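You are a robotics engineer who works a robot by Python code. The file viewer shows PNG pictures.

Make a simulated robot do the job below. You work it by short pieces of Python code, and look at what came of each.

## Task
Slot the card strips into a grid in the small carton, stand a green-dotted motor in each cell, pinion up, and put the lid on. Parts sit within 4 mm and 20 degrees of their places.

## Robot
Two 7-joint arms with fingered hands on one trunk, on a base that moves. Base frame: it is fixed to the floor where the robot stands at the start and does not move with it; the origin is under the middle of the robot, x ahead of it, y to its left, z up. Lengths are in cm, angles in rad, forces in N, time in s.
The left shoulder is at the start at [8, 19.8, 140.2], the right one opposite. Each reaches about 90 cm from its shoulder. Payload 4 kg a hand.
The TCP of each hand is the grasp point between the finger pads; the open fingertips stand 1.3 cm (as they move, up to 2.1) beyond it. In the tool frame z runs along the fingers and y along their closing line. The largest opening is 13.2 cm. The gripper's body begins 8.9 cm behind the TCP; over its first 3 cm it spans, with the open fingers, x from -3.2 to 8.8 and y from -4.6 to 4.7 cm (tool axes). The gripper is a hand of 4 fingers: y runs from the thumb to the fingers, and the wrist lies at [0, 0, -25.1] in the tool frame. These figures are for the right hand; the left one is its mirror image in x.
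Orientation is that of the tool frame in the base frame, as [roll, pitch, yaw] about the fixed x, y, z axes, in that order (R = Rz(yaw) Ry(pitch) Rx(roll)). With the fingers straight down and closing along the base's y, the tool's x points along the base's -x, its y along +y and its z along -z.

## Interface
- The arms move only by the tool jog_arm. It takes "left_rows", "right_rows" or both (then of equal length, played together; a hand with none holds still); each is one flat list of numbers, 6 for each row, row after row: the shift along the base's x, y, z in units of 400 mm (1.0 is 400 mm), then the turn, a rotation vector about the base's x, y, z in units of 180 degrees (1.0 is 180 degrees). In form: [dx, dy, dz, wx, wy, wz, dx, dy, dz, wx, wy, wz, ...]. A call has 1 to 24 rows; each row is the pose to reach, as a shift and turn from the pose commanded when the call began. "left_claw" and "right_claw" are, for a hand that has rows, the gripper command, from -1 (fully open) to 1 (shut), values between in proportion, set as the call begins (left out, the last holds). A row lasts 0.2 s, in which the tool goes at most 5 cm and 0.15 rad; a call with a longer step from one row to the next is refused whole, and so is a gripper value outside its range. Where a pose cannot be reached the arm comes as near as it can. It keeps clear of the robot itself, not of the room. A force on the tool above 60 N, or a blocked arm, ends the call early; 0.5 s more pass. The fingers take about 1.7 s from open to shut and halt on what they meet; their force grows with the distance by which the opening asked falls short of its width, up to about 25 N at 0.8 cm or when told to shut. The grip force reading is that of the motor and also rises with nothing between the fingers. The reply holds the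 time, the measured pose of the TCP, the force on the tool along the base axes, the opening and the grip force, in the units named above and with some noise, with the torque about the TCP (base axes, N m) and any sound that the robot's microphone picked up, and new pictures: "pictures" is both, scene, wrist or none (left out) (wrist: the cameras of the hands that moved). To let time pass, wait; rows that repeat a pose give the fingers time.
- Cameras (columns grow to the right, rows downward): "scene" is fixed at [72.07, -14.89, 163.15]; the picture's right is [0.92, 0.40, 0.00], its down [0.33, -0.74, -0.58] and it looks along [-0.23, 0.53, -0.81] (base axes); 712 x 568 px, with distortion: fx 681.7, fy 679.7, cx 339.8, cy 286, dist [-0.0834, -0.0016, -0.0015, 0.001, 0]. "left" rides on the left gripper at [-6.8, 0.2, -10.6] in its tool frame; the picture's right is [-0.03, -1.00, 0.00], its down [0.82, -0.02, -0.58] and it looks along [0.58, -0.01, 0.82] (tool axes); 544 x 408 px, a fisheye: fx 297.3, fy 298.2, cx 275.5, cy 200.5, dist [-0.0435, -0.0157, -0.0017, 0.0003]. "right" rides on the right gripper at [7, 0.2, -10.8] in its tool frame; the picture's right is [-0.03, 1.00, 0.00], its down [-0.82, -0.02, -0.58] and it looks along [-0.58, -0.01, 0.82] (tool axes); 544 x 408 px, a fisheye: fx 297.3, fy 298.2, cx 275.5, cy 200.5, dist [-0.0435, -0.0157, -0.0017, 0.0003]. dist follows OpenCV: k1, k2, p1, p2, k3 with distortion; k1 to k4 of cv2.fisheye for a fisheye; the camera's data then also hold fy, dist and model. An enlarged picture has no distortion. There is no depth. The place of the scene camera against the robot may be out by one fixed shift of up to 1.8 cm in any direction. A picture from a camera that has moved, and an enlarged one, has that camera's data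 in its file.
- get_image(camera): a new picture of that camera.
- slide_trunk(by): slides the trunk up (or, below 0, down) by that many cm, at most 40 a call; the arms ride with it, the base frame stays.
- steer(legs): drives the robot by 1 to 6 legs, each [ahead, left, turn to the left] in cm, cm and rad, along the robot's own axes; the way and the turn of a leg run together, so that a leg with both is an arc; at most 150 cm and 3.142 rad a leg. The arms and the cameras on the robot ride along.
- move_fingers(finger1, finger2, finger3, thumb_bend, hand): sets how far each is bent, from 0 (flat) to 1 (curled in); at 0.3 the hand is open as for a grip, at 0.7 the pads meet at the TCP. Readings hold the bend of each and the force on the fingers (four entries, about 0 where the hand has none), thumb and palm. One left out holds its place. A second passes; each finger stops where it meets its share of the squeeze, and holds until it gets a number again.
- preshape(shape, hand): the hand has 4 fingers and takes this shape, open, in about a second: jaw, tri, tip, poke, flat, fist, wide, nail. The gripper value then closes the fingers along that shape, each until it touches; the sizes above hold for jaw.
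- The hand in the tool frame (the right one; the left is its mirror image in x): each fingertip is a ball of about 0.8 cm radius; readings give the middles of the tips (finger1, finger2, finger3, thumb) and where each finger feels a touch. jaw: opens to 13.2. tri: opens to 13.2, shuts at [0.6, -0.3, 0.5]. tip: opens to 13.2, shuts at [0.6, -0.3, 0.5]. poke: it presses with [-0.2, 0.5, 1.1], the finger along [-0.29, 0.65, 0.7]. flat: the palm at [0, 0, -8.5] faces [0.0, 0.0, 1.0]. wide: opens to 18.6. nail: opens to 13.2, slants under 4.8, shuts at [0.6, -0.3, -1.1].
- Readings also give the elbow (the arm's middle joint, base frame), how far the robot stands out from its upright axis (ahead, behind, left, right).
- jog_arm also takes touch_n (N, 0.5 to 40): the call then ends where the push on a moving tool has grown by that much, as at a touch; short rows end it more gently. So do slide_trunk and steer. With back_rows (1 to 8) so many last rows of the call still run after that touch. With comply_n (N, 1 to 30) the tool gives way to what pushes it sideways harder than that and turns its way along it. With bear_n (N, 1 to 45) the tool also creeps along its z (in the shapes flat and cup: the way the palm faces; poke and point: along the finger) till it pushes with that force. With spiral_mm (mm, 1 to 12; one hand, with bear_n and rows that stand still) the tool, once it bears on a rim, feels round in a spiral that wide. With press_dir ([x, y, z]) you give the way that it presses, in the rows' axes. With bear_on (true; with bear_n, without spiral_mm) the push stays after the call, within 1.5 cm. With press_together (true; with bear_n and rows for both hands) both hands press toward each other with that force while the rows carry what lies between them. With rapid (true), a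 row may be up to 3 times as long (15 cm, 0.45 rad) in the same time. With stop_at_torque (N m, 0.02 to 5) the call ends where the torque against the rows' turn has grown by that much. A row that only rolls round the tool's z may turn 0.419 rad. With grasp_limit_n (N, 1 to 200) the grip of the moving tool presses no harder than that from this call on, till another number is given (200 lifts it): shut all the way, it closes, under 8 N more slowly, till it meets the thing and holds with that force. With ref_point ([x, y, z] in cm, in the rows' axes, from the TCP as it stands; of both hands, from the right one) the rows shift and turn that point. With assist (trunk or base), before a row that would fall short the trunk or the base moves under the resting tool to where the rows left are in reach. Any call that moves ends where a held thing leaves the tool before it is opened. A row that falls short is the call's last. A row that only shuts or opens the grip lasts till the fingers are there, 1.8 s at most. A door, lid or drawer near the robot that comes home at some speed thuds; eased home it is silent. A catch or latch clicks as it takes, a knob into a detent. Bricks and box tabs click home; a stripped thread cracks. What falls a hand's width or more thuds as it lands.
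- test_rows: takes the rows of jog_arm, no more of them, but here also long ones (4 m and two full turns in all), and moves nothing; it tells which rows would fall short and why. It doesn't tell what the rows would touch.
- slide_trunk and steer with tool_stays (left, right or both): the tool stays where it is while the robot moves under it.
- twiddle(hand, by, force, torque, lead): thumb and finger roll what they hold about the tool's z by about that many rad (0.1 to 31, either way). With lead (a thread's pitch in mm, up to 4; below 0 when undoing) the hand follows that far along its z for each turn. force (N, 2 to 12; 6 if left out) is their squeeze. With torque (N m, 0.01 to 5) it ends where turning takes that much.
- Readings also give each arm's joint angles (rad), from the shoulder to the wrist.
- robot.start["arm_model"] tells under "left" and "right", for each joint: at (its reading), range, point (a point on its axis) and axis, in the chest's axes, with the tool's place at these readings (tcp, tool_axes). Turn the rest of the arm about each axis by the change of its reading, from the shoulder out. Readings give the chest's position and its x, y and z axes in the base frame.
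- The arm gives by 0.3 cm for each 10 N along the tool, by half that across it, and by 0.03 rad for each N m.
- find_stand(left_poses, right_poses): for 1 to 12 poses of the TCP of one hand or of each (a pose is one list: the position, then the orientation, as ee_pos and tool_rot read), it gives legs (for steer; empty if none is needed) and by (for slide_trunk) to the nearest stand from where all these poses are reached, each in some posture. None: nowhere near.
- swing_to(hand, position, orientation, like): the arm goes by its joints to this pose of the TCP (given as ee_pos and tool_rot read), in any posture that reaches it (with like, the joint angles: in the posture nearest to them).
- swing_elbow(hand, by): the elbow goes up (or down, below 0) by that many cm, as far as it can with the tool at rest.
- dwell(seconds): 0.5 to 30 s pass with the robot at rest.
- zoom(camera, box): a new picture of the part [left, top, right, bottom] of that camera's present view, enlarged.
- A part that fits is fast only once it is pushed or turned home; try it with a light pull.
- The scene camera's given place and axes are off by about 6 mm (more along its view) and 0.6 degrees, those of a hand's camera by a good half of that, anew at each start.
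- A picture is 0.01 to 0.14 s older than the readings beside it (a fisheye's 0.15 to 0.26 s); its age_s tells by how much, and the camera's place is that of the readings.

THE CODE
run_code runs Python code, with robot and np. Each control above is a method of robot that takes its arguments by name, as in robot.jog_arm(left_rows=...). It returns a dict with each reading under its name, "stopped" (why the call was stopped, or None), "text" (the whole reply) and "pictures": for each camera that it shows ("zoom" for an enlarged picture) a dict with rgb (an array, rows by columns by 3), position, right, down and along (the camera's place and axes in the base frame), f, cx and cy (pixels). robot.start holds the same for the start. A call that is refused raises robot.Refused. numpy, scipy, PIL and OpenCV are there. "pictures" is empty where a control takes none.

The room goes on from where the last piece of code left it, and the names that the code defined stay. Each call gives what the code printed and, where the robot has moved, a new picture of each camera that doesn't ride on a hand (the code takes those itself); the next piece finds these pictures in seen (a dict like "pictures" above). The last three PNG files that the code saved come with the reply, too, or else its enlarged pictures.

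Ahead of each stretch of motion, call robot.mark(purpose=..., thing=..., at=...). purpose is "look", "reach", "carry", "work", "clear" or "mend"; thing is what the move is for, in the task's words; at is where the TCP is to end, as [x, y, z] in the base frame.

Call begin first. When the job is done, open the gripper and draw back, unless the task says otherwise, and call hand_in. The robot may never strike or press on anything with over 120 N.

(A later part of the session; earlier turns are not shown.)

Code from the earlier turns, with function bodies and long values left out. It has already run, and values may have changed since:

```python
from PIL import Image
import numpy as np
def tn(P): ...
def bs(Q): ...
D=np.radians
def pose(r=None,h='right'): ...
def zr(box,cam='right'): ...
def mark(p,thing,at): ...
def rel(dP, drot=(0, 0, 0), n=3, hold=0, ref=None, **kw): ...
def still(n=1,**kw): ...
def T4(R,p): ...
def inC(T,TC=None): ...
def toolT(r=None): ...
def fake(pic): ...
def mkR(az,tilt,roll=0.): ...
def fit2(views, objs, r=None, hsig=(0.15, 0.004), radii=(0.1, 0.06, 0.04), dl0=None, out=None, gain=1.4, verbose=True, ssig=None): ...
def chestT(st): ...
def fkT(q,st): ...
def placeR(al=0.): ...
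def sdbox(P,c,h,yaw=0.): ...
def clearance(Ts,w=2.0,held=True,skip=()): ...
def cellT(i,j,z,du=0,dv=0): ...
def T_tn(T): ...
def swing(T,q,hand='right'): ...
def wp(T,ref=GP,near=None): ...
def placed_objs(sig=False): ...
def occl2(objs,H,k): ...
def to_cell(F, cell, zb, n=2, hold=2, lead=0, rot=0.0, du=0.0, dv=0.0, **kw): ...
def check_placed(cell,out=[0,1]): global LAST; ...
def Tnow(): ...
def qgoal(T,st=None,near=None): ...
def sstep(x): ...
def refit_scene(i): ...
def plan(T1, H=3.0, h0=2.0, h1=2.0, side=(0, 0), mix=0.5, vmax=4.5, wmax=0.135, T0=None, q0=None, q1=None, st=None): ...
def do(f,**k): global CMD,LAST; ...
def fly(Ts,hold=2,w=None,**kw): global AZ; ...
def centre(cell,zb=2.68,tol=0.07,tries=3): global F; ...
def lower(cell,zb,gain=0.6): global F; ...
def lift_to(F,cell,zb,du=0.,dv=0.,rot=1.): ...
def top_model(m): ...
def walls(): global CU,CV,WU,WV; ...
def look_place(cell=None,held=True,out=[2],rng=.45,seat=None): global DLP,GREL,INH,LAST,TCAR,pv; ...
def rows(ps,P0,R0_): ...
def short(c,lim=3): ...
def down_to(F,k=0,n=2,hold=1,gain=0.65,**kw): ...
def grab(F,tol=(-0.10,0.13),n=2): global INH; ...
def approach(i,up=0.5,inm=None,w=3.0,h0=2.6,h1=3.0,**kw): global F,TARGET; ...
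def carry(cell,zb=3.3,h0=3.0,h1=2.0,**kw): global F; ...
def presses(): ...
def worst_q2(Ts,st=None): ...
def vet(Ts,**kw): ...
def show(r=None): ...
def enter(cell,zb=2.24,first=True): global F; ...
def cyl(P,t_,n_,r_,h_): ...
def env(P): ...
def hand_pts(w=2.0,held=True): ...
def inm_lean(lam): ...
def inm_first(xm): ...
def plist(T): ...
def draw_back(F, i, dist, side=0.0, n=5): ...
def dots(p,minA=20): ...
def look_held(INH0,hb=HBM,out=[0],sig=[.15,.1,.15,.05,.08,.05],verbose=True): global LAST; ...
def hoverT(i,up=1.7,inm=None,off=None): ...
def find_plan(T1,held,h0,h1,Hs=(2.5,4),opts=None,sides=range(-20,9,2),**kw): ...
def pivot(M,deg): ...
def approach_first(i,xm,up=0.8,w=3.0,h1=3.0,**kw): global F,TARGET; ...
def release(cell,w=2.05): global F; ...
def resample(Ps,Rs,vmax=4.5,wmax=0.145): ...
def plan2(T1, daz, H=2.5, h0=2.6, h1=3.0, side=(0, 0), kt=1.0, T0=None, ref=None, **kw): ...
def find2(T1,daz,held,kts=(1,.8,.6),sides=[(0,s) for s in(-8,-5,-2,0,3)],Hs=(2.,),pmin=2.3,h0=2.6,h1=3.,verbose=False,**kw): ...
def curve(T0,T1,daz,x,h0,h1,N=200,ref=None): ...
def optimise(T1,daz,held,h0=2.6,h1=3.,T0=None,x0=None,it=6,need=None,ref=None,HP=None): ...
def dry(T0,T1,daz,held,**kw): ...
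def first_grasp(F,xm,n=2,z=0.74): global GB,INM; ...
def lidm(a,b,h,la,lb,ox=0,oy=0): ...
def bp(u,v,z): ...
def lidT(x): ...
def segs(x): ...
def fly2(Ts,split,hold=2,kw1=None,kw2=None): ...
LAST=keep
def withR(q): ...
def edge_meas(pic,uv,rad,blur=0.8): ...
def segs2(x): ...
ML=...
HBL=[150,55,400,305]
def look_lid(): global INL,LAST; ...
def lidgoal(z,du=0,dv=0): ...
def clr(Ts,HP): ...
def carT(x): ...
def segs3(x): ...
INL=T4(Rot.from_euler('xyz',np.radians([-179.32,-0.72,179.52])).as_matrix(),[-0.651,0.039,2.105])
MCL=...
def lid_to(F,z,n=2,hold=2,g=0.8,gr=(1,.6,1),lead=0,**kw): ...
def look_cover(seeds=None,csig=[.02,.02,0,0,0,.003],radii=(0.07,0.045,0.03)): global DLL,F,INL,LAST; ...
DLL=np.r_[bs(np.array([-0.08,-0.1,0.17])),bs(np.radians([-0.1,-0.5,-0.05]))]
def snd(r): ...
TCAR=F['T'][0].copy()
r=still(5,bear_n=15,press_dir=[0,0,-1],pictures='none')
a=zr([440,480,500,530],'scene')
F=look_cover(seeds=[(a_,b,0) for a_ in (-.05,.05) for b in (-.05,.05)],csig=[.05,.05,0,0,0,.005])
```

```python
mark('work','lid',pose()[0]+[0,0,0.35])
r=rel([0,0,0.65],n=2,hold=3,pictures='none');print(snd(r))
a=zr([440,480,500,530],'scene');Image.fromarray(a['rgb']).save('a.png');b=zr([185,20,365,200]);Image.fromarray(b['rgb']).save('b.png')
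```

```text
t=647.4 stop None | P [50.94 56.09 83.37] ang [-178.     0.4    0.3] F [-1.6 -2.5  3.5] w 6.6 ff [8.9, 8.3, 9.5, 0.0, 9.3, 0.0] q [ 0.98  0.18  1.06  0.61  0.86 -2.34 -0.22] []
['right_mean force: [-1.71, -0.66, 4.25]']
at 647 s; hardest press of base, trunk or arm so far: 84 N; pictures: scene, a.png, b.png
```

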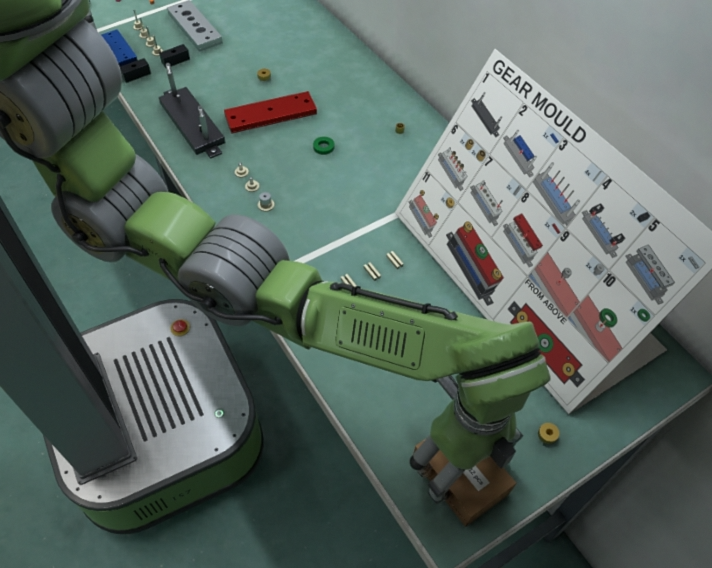

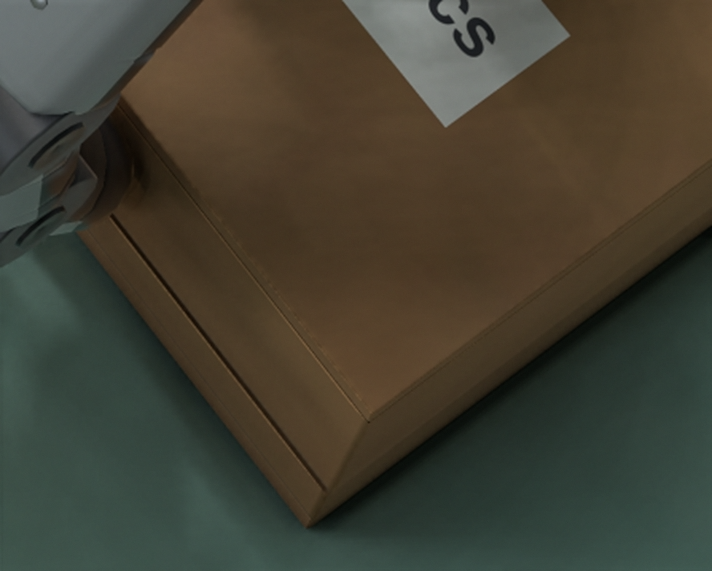

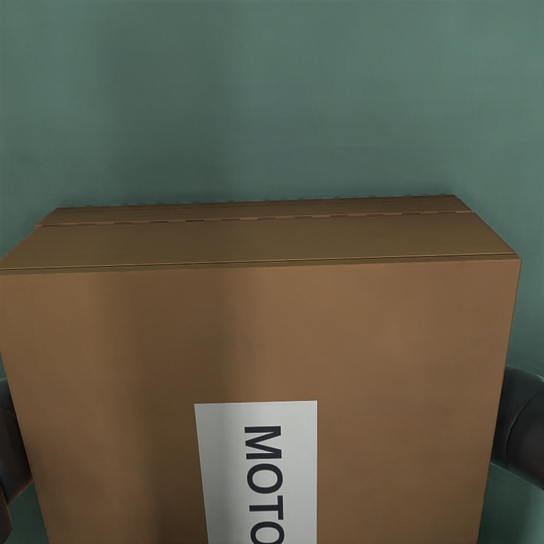

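```python
r=rel([0,0,0.42],n=2,hold=3,pictures='none');print(snd(r))
a=zr([440,480,500,530],'scene');Image.fromarray(a['rgb']).save('a.png');b=zr([185,20,365,200]);Image.fromarray(b['rgb']).save('b.png')
```

```text
t=648.5 stop None | P [51.   56.04 83.52] ang [-178.     0.3    0.3] F [-0.2 -1.1  0.5] w 6.6 ff [8.9, 8.7, 9.2, 0.1, 8.7, 0.0] q [ 0.98  0.17  1.08  0.61  0.87 -2.35 -0.22] []
['right_mean force: [0.22, 0.14, -0.04]']
at 649 s; hardest press of base, trunk or arm so far: 84 N; pictures: scene, a.png, b.png
```

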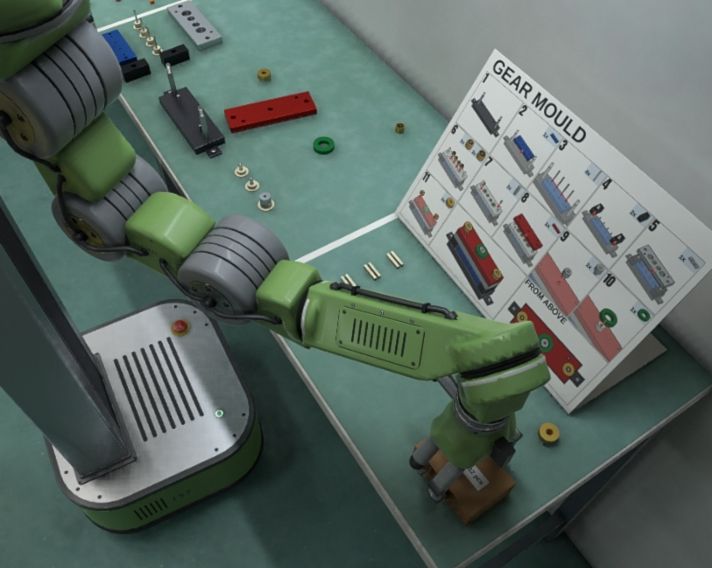

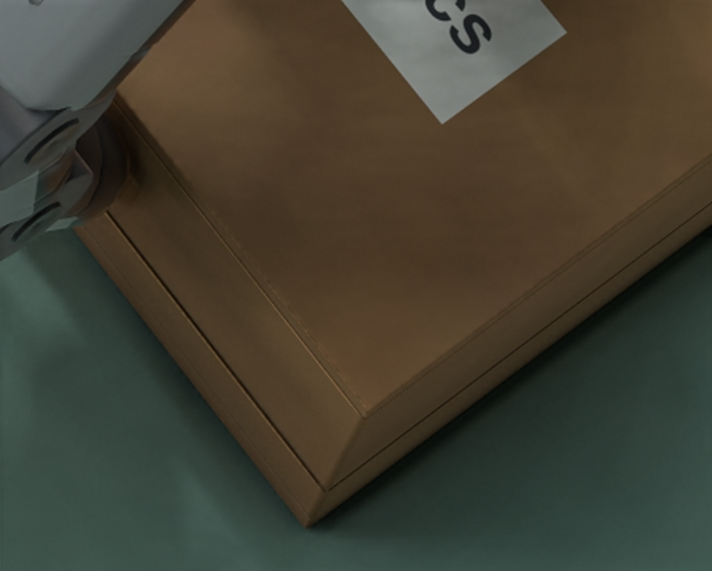

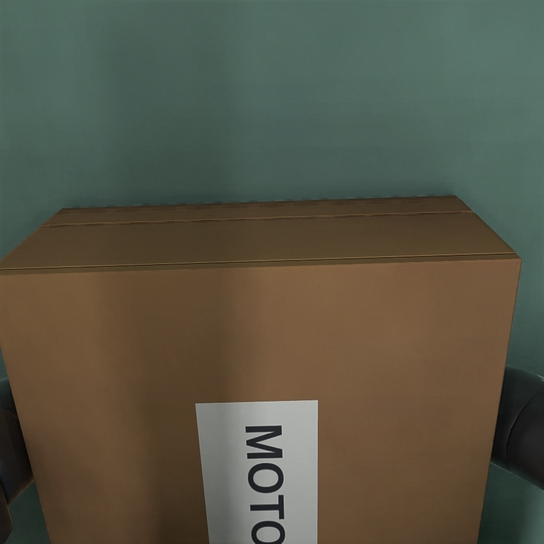

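```python
mark('work','lid',pose()[0]-[0,0,0.2])
r=still(7,bear_n=22,press_dir=[0,0,-1],pictures='none');print(snd(r))
print('\n'.join(l for l in r['text'].split('\n') if not l.startswith('left_')))
a=zr([440,480,500,530],'scene');Image.fromarray(a['rgb']).save('a.png');b=zr([185,20,365,200]);Image.fromarray(b['rgb']).save('b.png')
```

```text
t=650.1 stop None | P [51.06 56.32 83.28] ang [-178.1    1.     0. ] F [-2.6 -1.2 21.6] w 6.59 ff [9.6, 9.1, 9.9, 0.0, 9.5, 0.0] q [ 0.98  0.18  1.05  0.62  0.84 -2.32 -0.24] []
['right_mean force: [-1.18, 0.61, 14.83]']
clock: 650.1
right_ee_pos: [73.85, 18.03, 83.28]
right_tool_rot: [-3.141, 0.018, 2.58]
right_force: [-2.8, 0.5, 21.6]
right_mean force: [-1.18, 0.61, 14.83]
right_ft_torque: [-0.03, 0.02, 0.0]
right_grip_width: 6.59
right_gripper_force: 9.4
right_shape: jaw
right_bend: [0.5, 0.5, 0.5, 0.49]
right_finger forces: [9.6, 9.1, 9.9, 0.0, 9.5, 0.0]
right_fingertips: [[1.74, 4.02, 0.54], [-1.81, 4.14, 0.53], [-1.8, -4.09, 0.35], [1.78, -4.06, 0.47]]
right_touch: [[1.83, 3.5, 0.51], [-1.76, 3.58, 0.48], [-1.79, -3.55, 0.36], [1.94, -3.63, 0.52]]
right_joint angles: [0.977, 0.178, 1.047, 0.62, 0.843, -2.316, -0.243]
right_elbow: [43.33, 20.64, 103.21]
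right joints allow a turn about the tool's z of: [3.316, -3.142]
trunk travel left (down, up): [-62.7, 21.3]
robot x, y, heading: [3.06, 28.03, 0.901]
stands out: [43.4, 27.5, 55.8, 66.3]
chest position: [2.64, 28.23, 122.09]
chest axes: [[0.6235, 0.7818, 0.0007], [-0.7818, 0.6235, -0.0025], [-0.0024, 0.001, 1.0]]
hardest press of base, trunk or arm so far: 84 N
stops so far: 3
at 650 s; hardest press of base, trunk or arm so far: 84 N; pictures: scene, a.png, b.png
```

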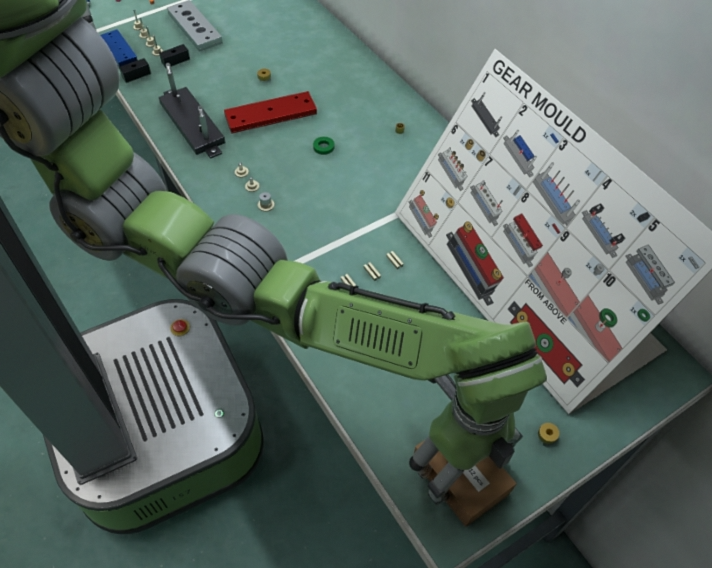

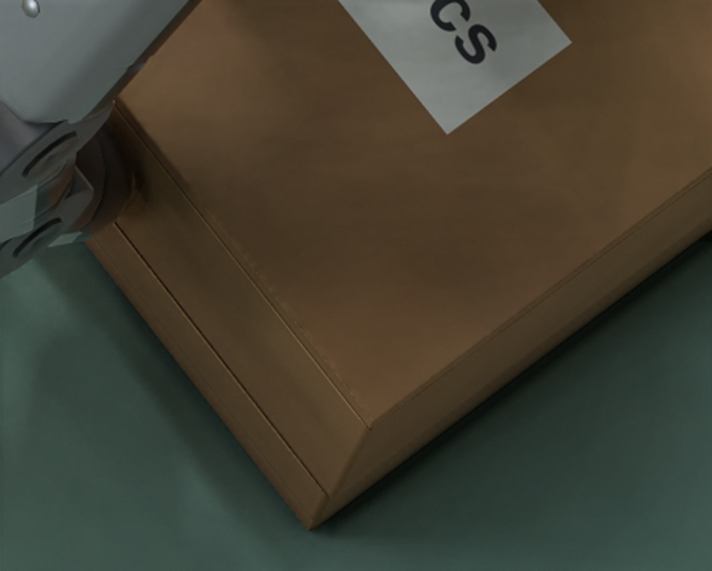

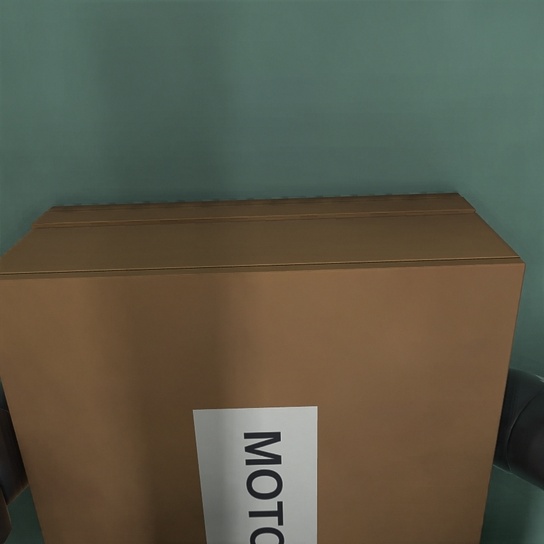

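```python
P0=pose()[0];R0=mkR(D(182),0.)
Tend=T4(R0,[42.,60.,96.]);Tst=T4(R0,P0+[0,0,0.1])
ss=np.linspace(0,1,200);Ps=[Tst[:3,3]+np.r_[(Tend[:2,3]-P0[:2])*sstep((s-0.3)/0.7),(Tend[2,3]-Tst[2,3])*(1-(1-s)**1.5)] for s in ss]
Ts=resample(Ps,[R0]*200);ok=vet(Ts,w=10.,held=False,T0=Tnow())
for T in Ts: print(T[:3,3].round(1),clr([T],hand_pts(10.,False)))
assert ok
mark('clear','lid',Tend[:3,3])
r=rel([0,0,1.0],n=2,hold=0,pictures='none')
assert r['right_force'][2]>-1.5
CMD=Tnow()
fly([CMD]*2+Ts,hold=1,w=10.)
pf=zr([400,420,530,535],'scene')
```

```text
worst q2 0.02  rows 8 no ik [] margin 0.01 clear(mid) {'carton': (5.0, 0)} top z 96 | every row is in reach True
[51.1 56.3 84.6] {'table': (3.2, 0), 'carton': (1.0, 0), 'n1': (5.6, 0)}
[51.1 56.3 86.7] {'table': (5.3, 0), 'carton': (2.1, 0)}
[50.7 56.5 89.9] {'carton': (5.0, 0)}
[47.6 57.7 92.7] {}
[45.  58.8 94.3] {}
[43.4 59.4 95.1] {}
[42.5 59.8 95.6] {}
[42. 60. 96.] {}
t=650.8 stop None | P [51.05 56.01 83.23] ang [-177.9    0.7    0.1] F [-0.6 -0.5  8.2] w 6.6 ff [9.6, 8.9, 9.5, 0.0, 8.8, 0.0] q [ 0.98  0.17  1.07  0.61  0.86 -2.33 -0.23] []
t=655.1 stop None | P [41.97 60.22 95.71] ang [-178.4   -0.4    0.2] F [ 0.3  0.4 -0.6] w 9.74 ff [0.0, 0.1, 0.1, 0.0, 0.0, 0.0] q [ 0.81  0.01  1.68  0.34  1.2  -2.75  0.28] []
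at 655 s; hardest press of base, trunk or arm so far: 84 N; pictures: scene, 948_zoom.png
```

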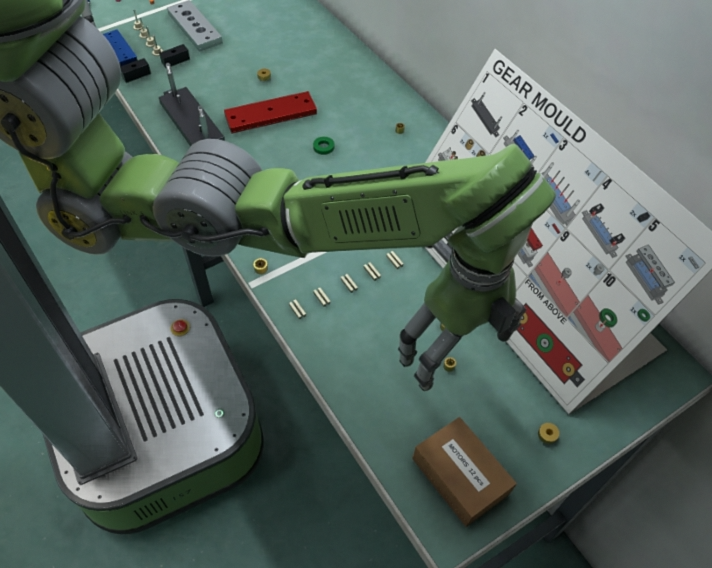

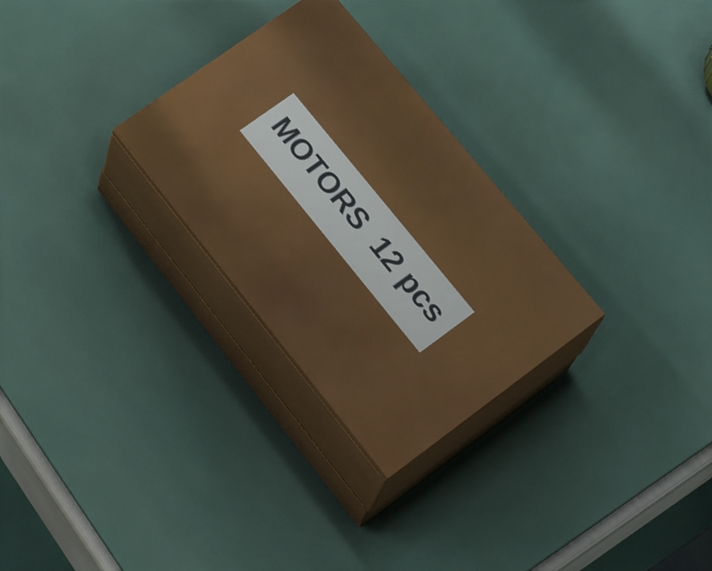

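```python
s0=robot.start['pictures']['scene']['rgb'];s1=robot.get_image(camera='scene')['pictures']['scene']['rgb']
Image.fromarray(np.hstack([s0,s1])).resize((1780,710),Image.LANCZOS).save('cmp.png')
a=zr([405,440,490,530],'scene');b=zr([455,465,525,530],'scene')
Image.fromarray(np.hstack([(255*(x['rgb']/255.)**0.6).astype(np.uint8) for x in (a,b)])).save('seam.png')
pw=robot.get_image(camera='right')['pictures']['right'];Image.fromarray(pw['rgb']).resize((1088,816)).save('w.png')
print(LAST['hardest press of base, trunk or arm so far'] if 'hardest press of base, trunk or arm so far' in LAST else '')
```

```text
84 N
at 655 s; hardest press of base, trunk or arm so far: 84 N; pictures: cmp.png, seam.png, w.png
```

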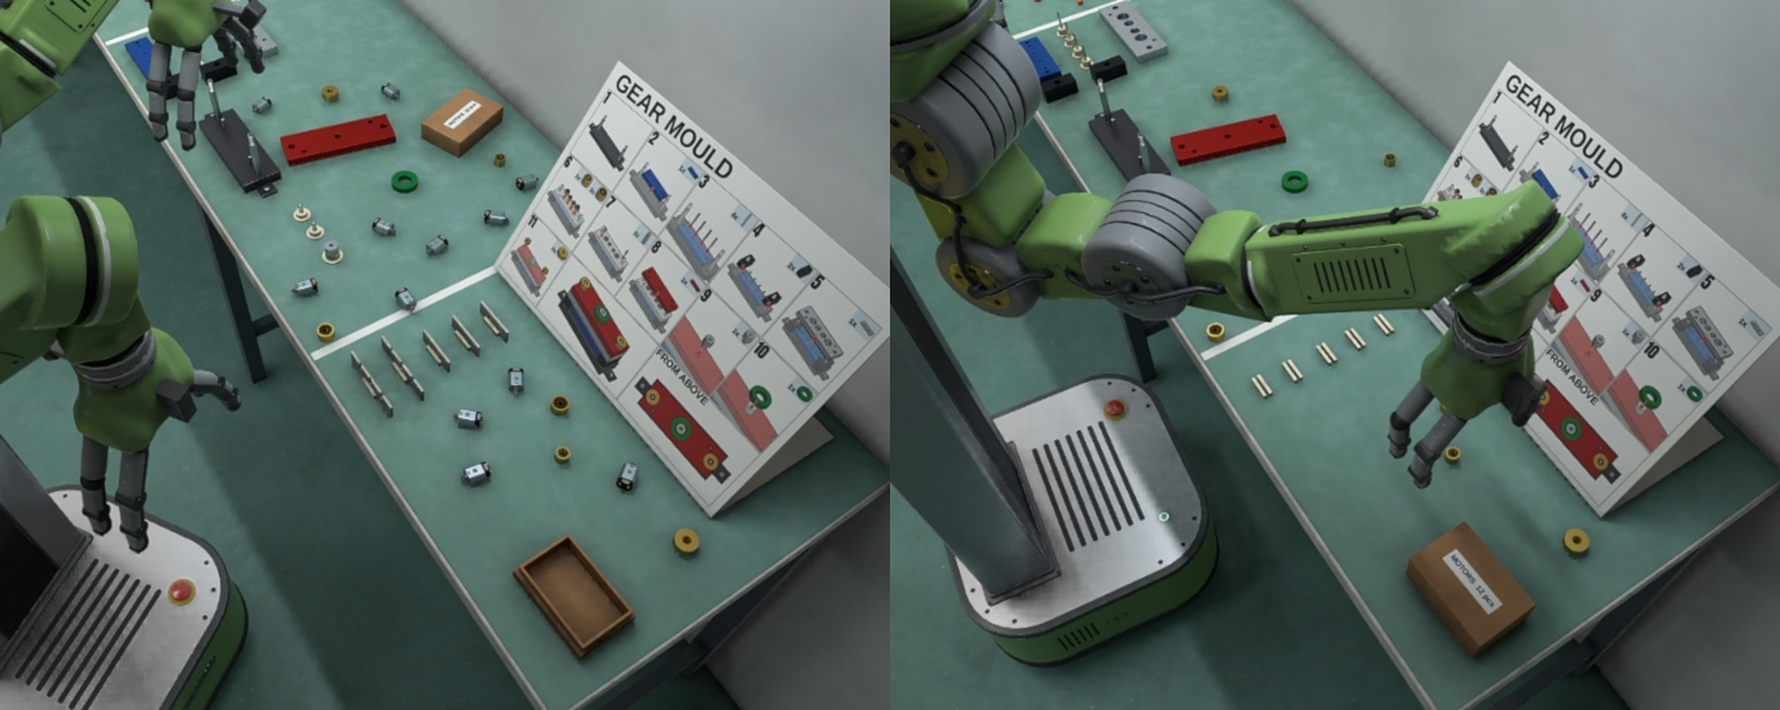

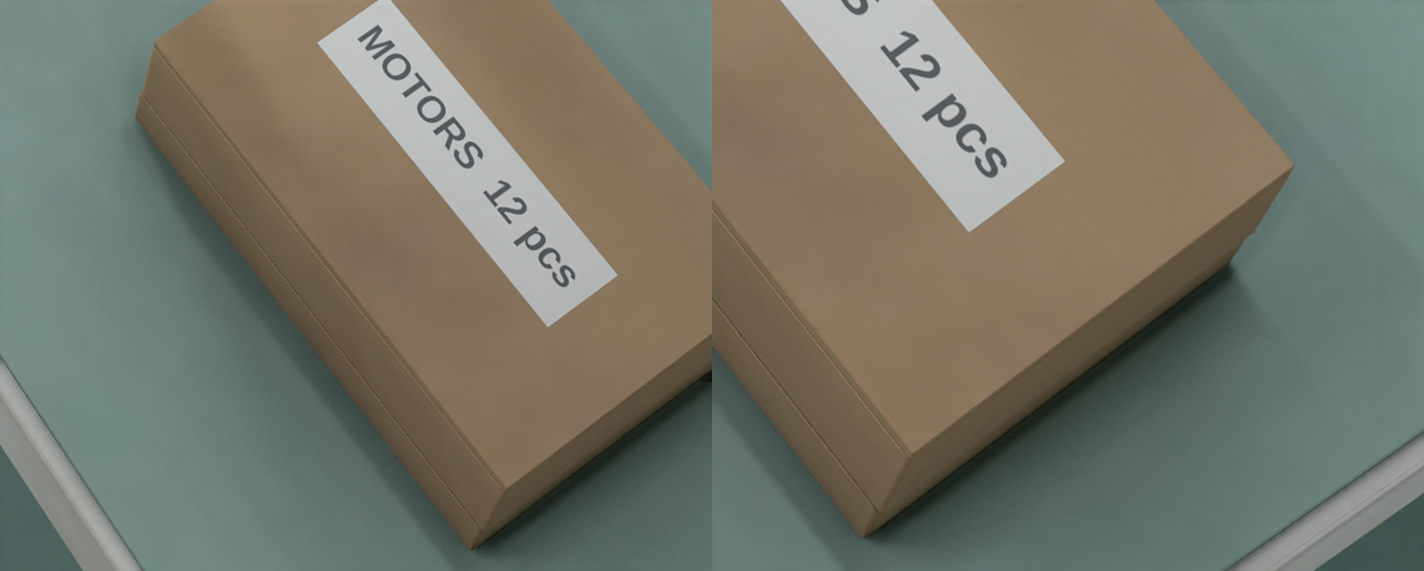

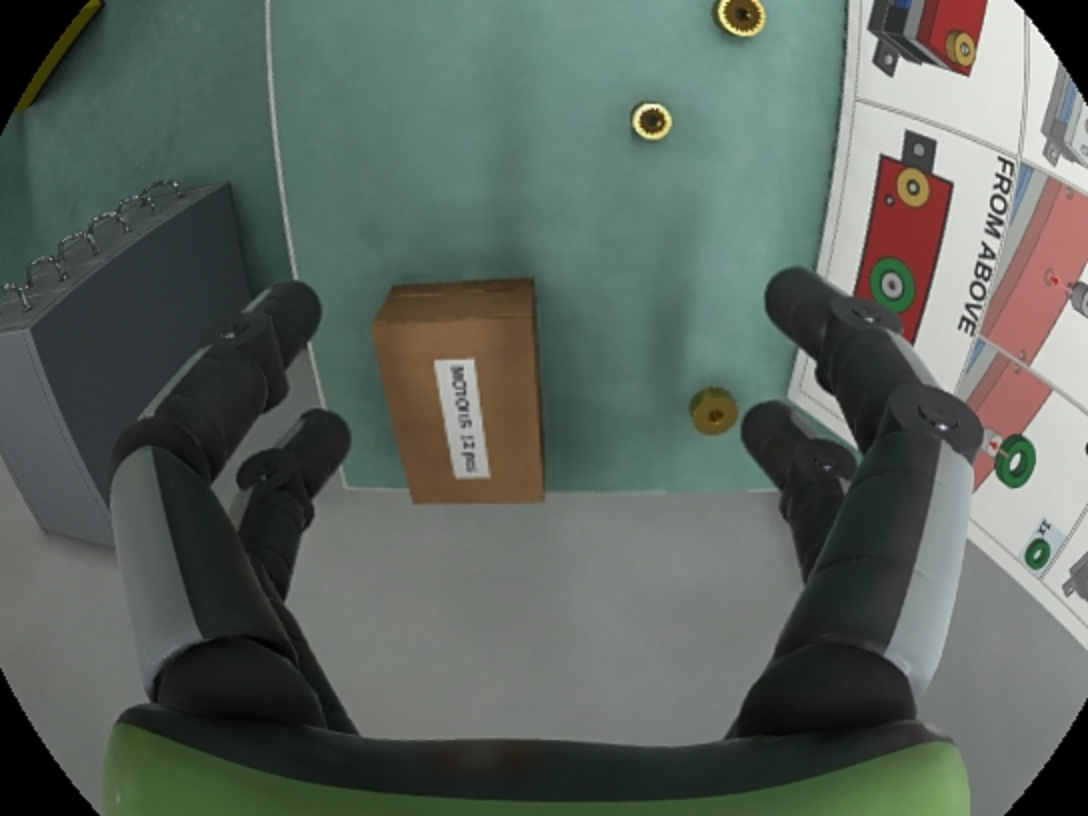

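Request:
hand_in()

```text
Handed in.
```

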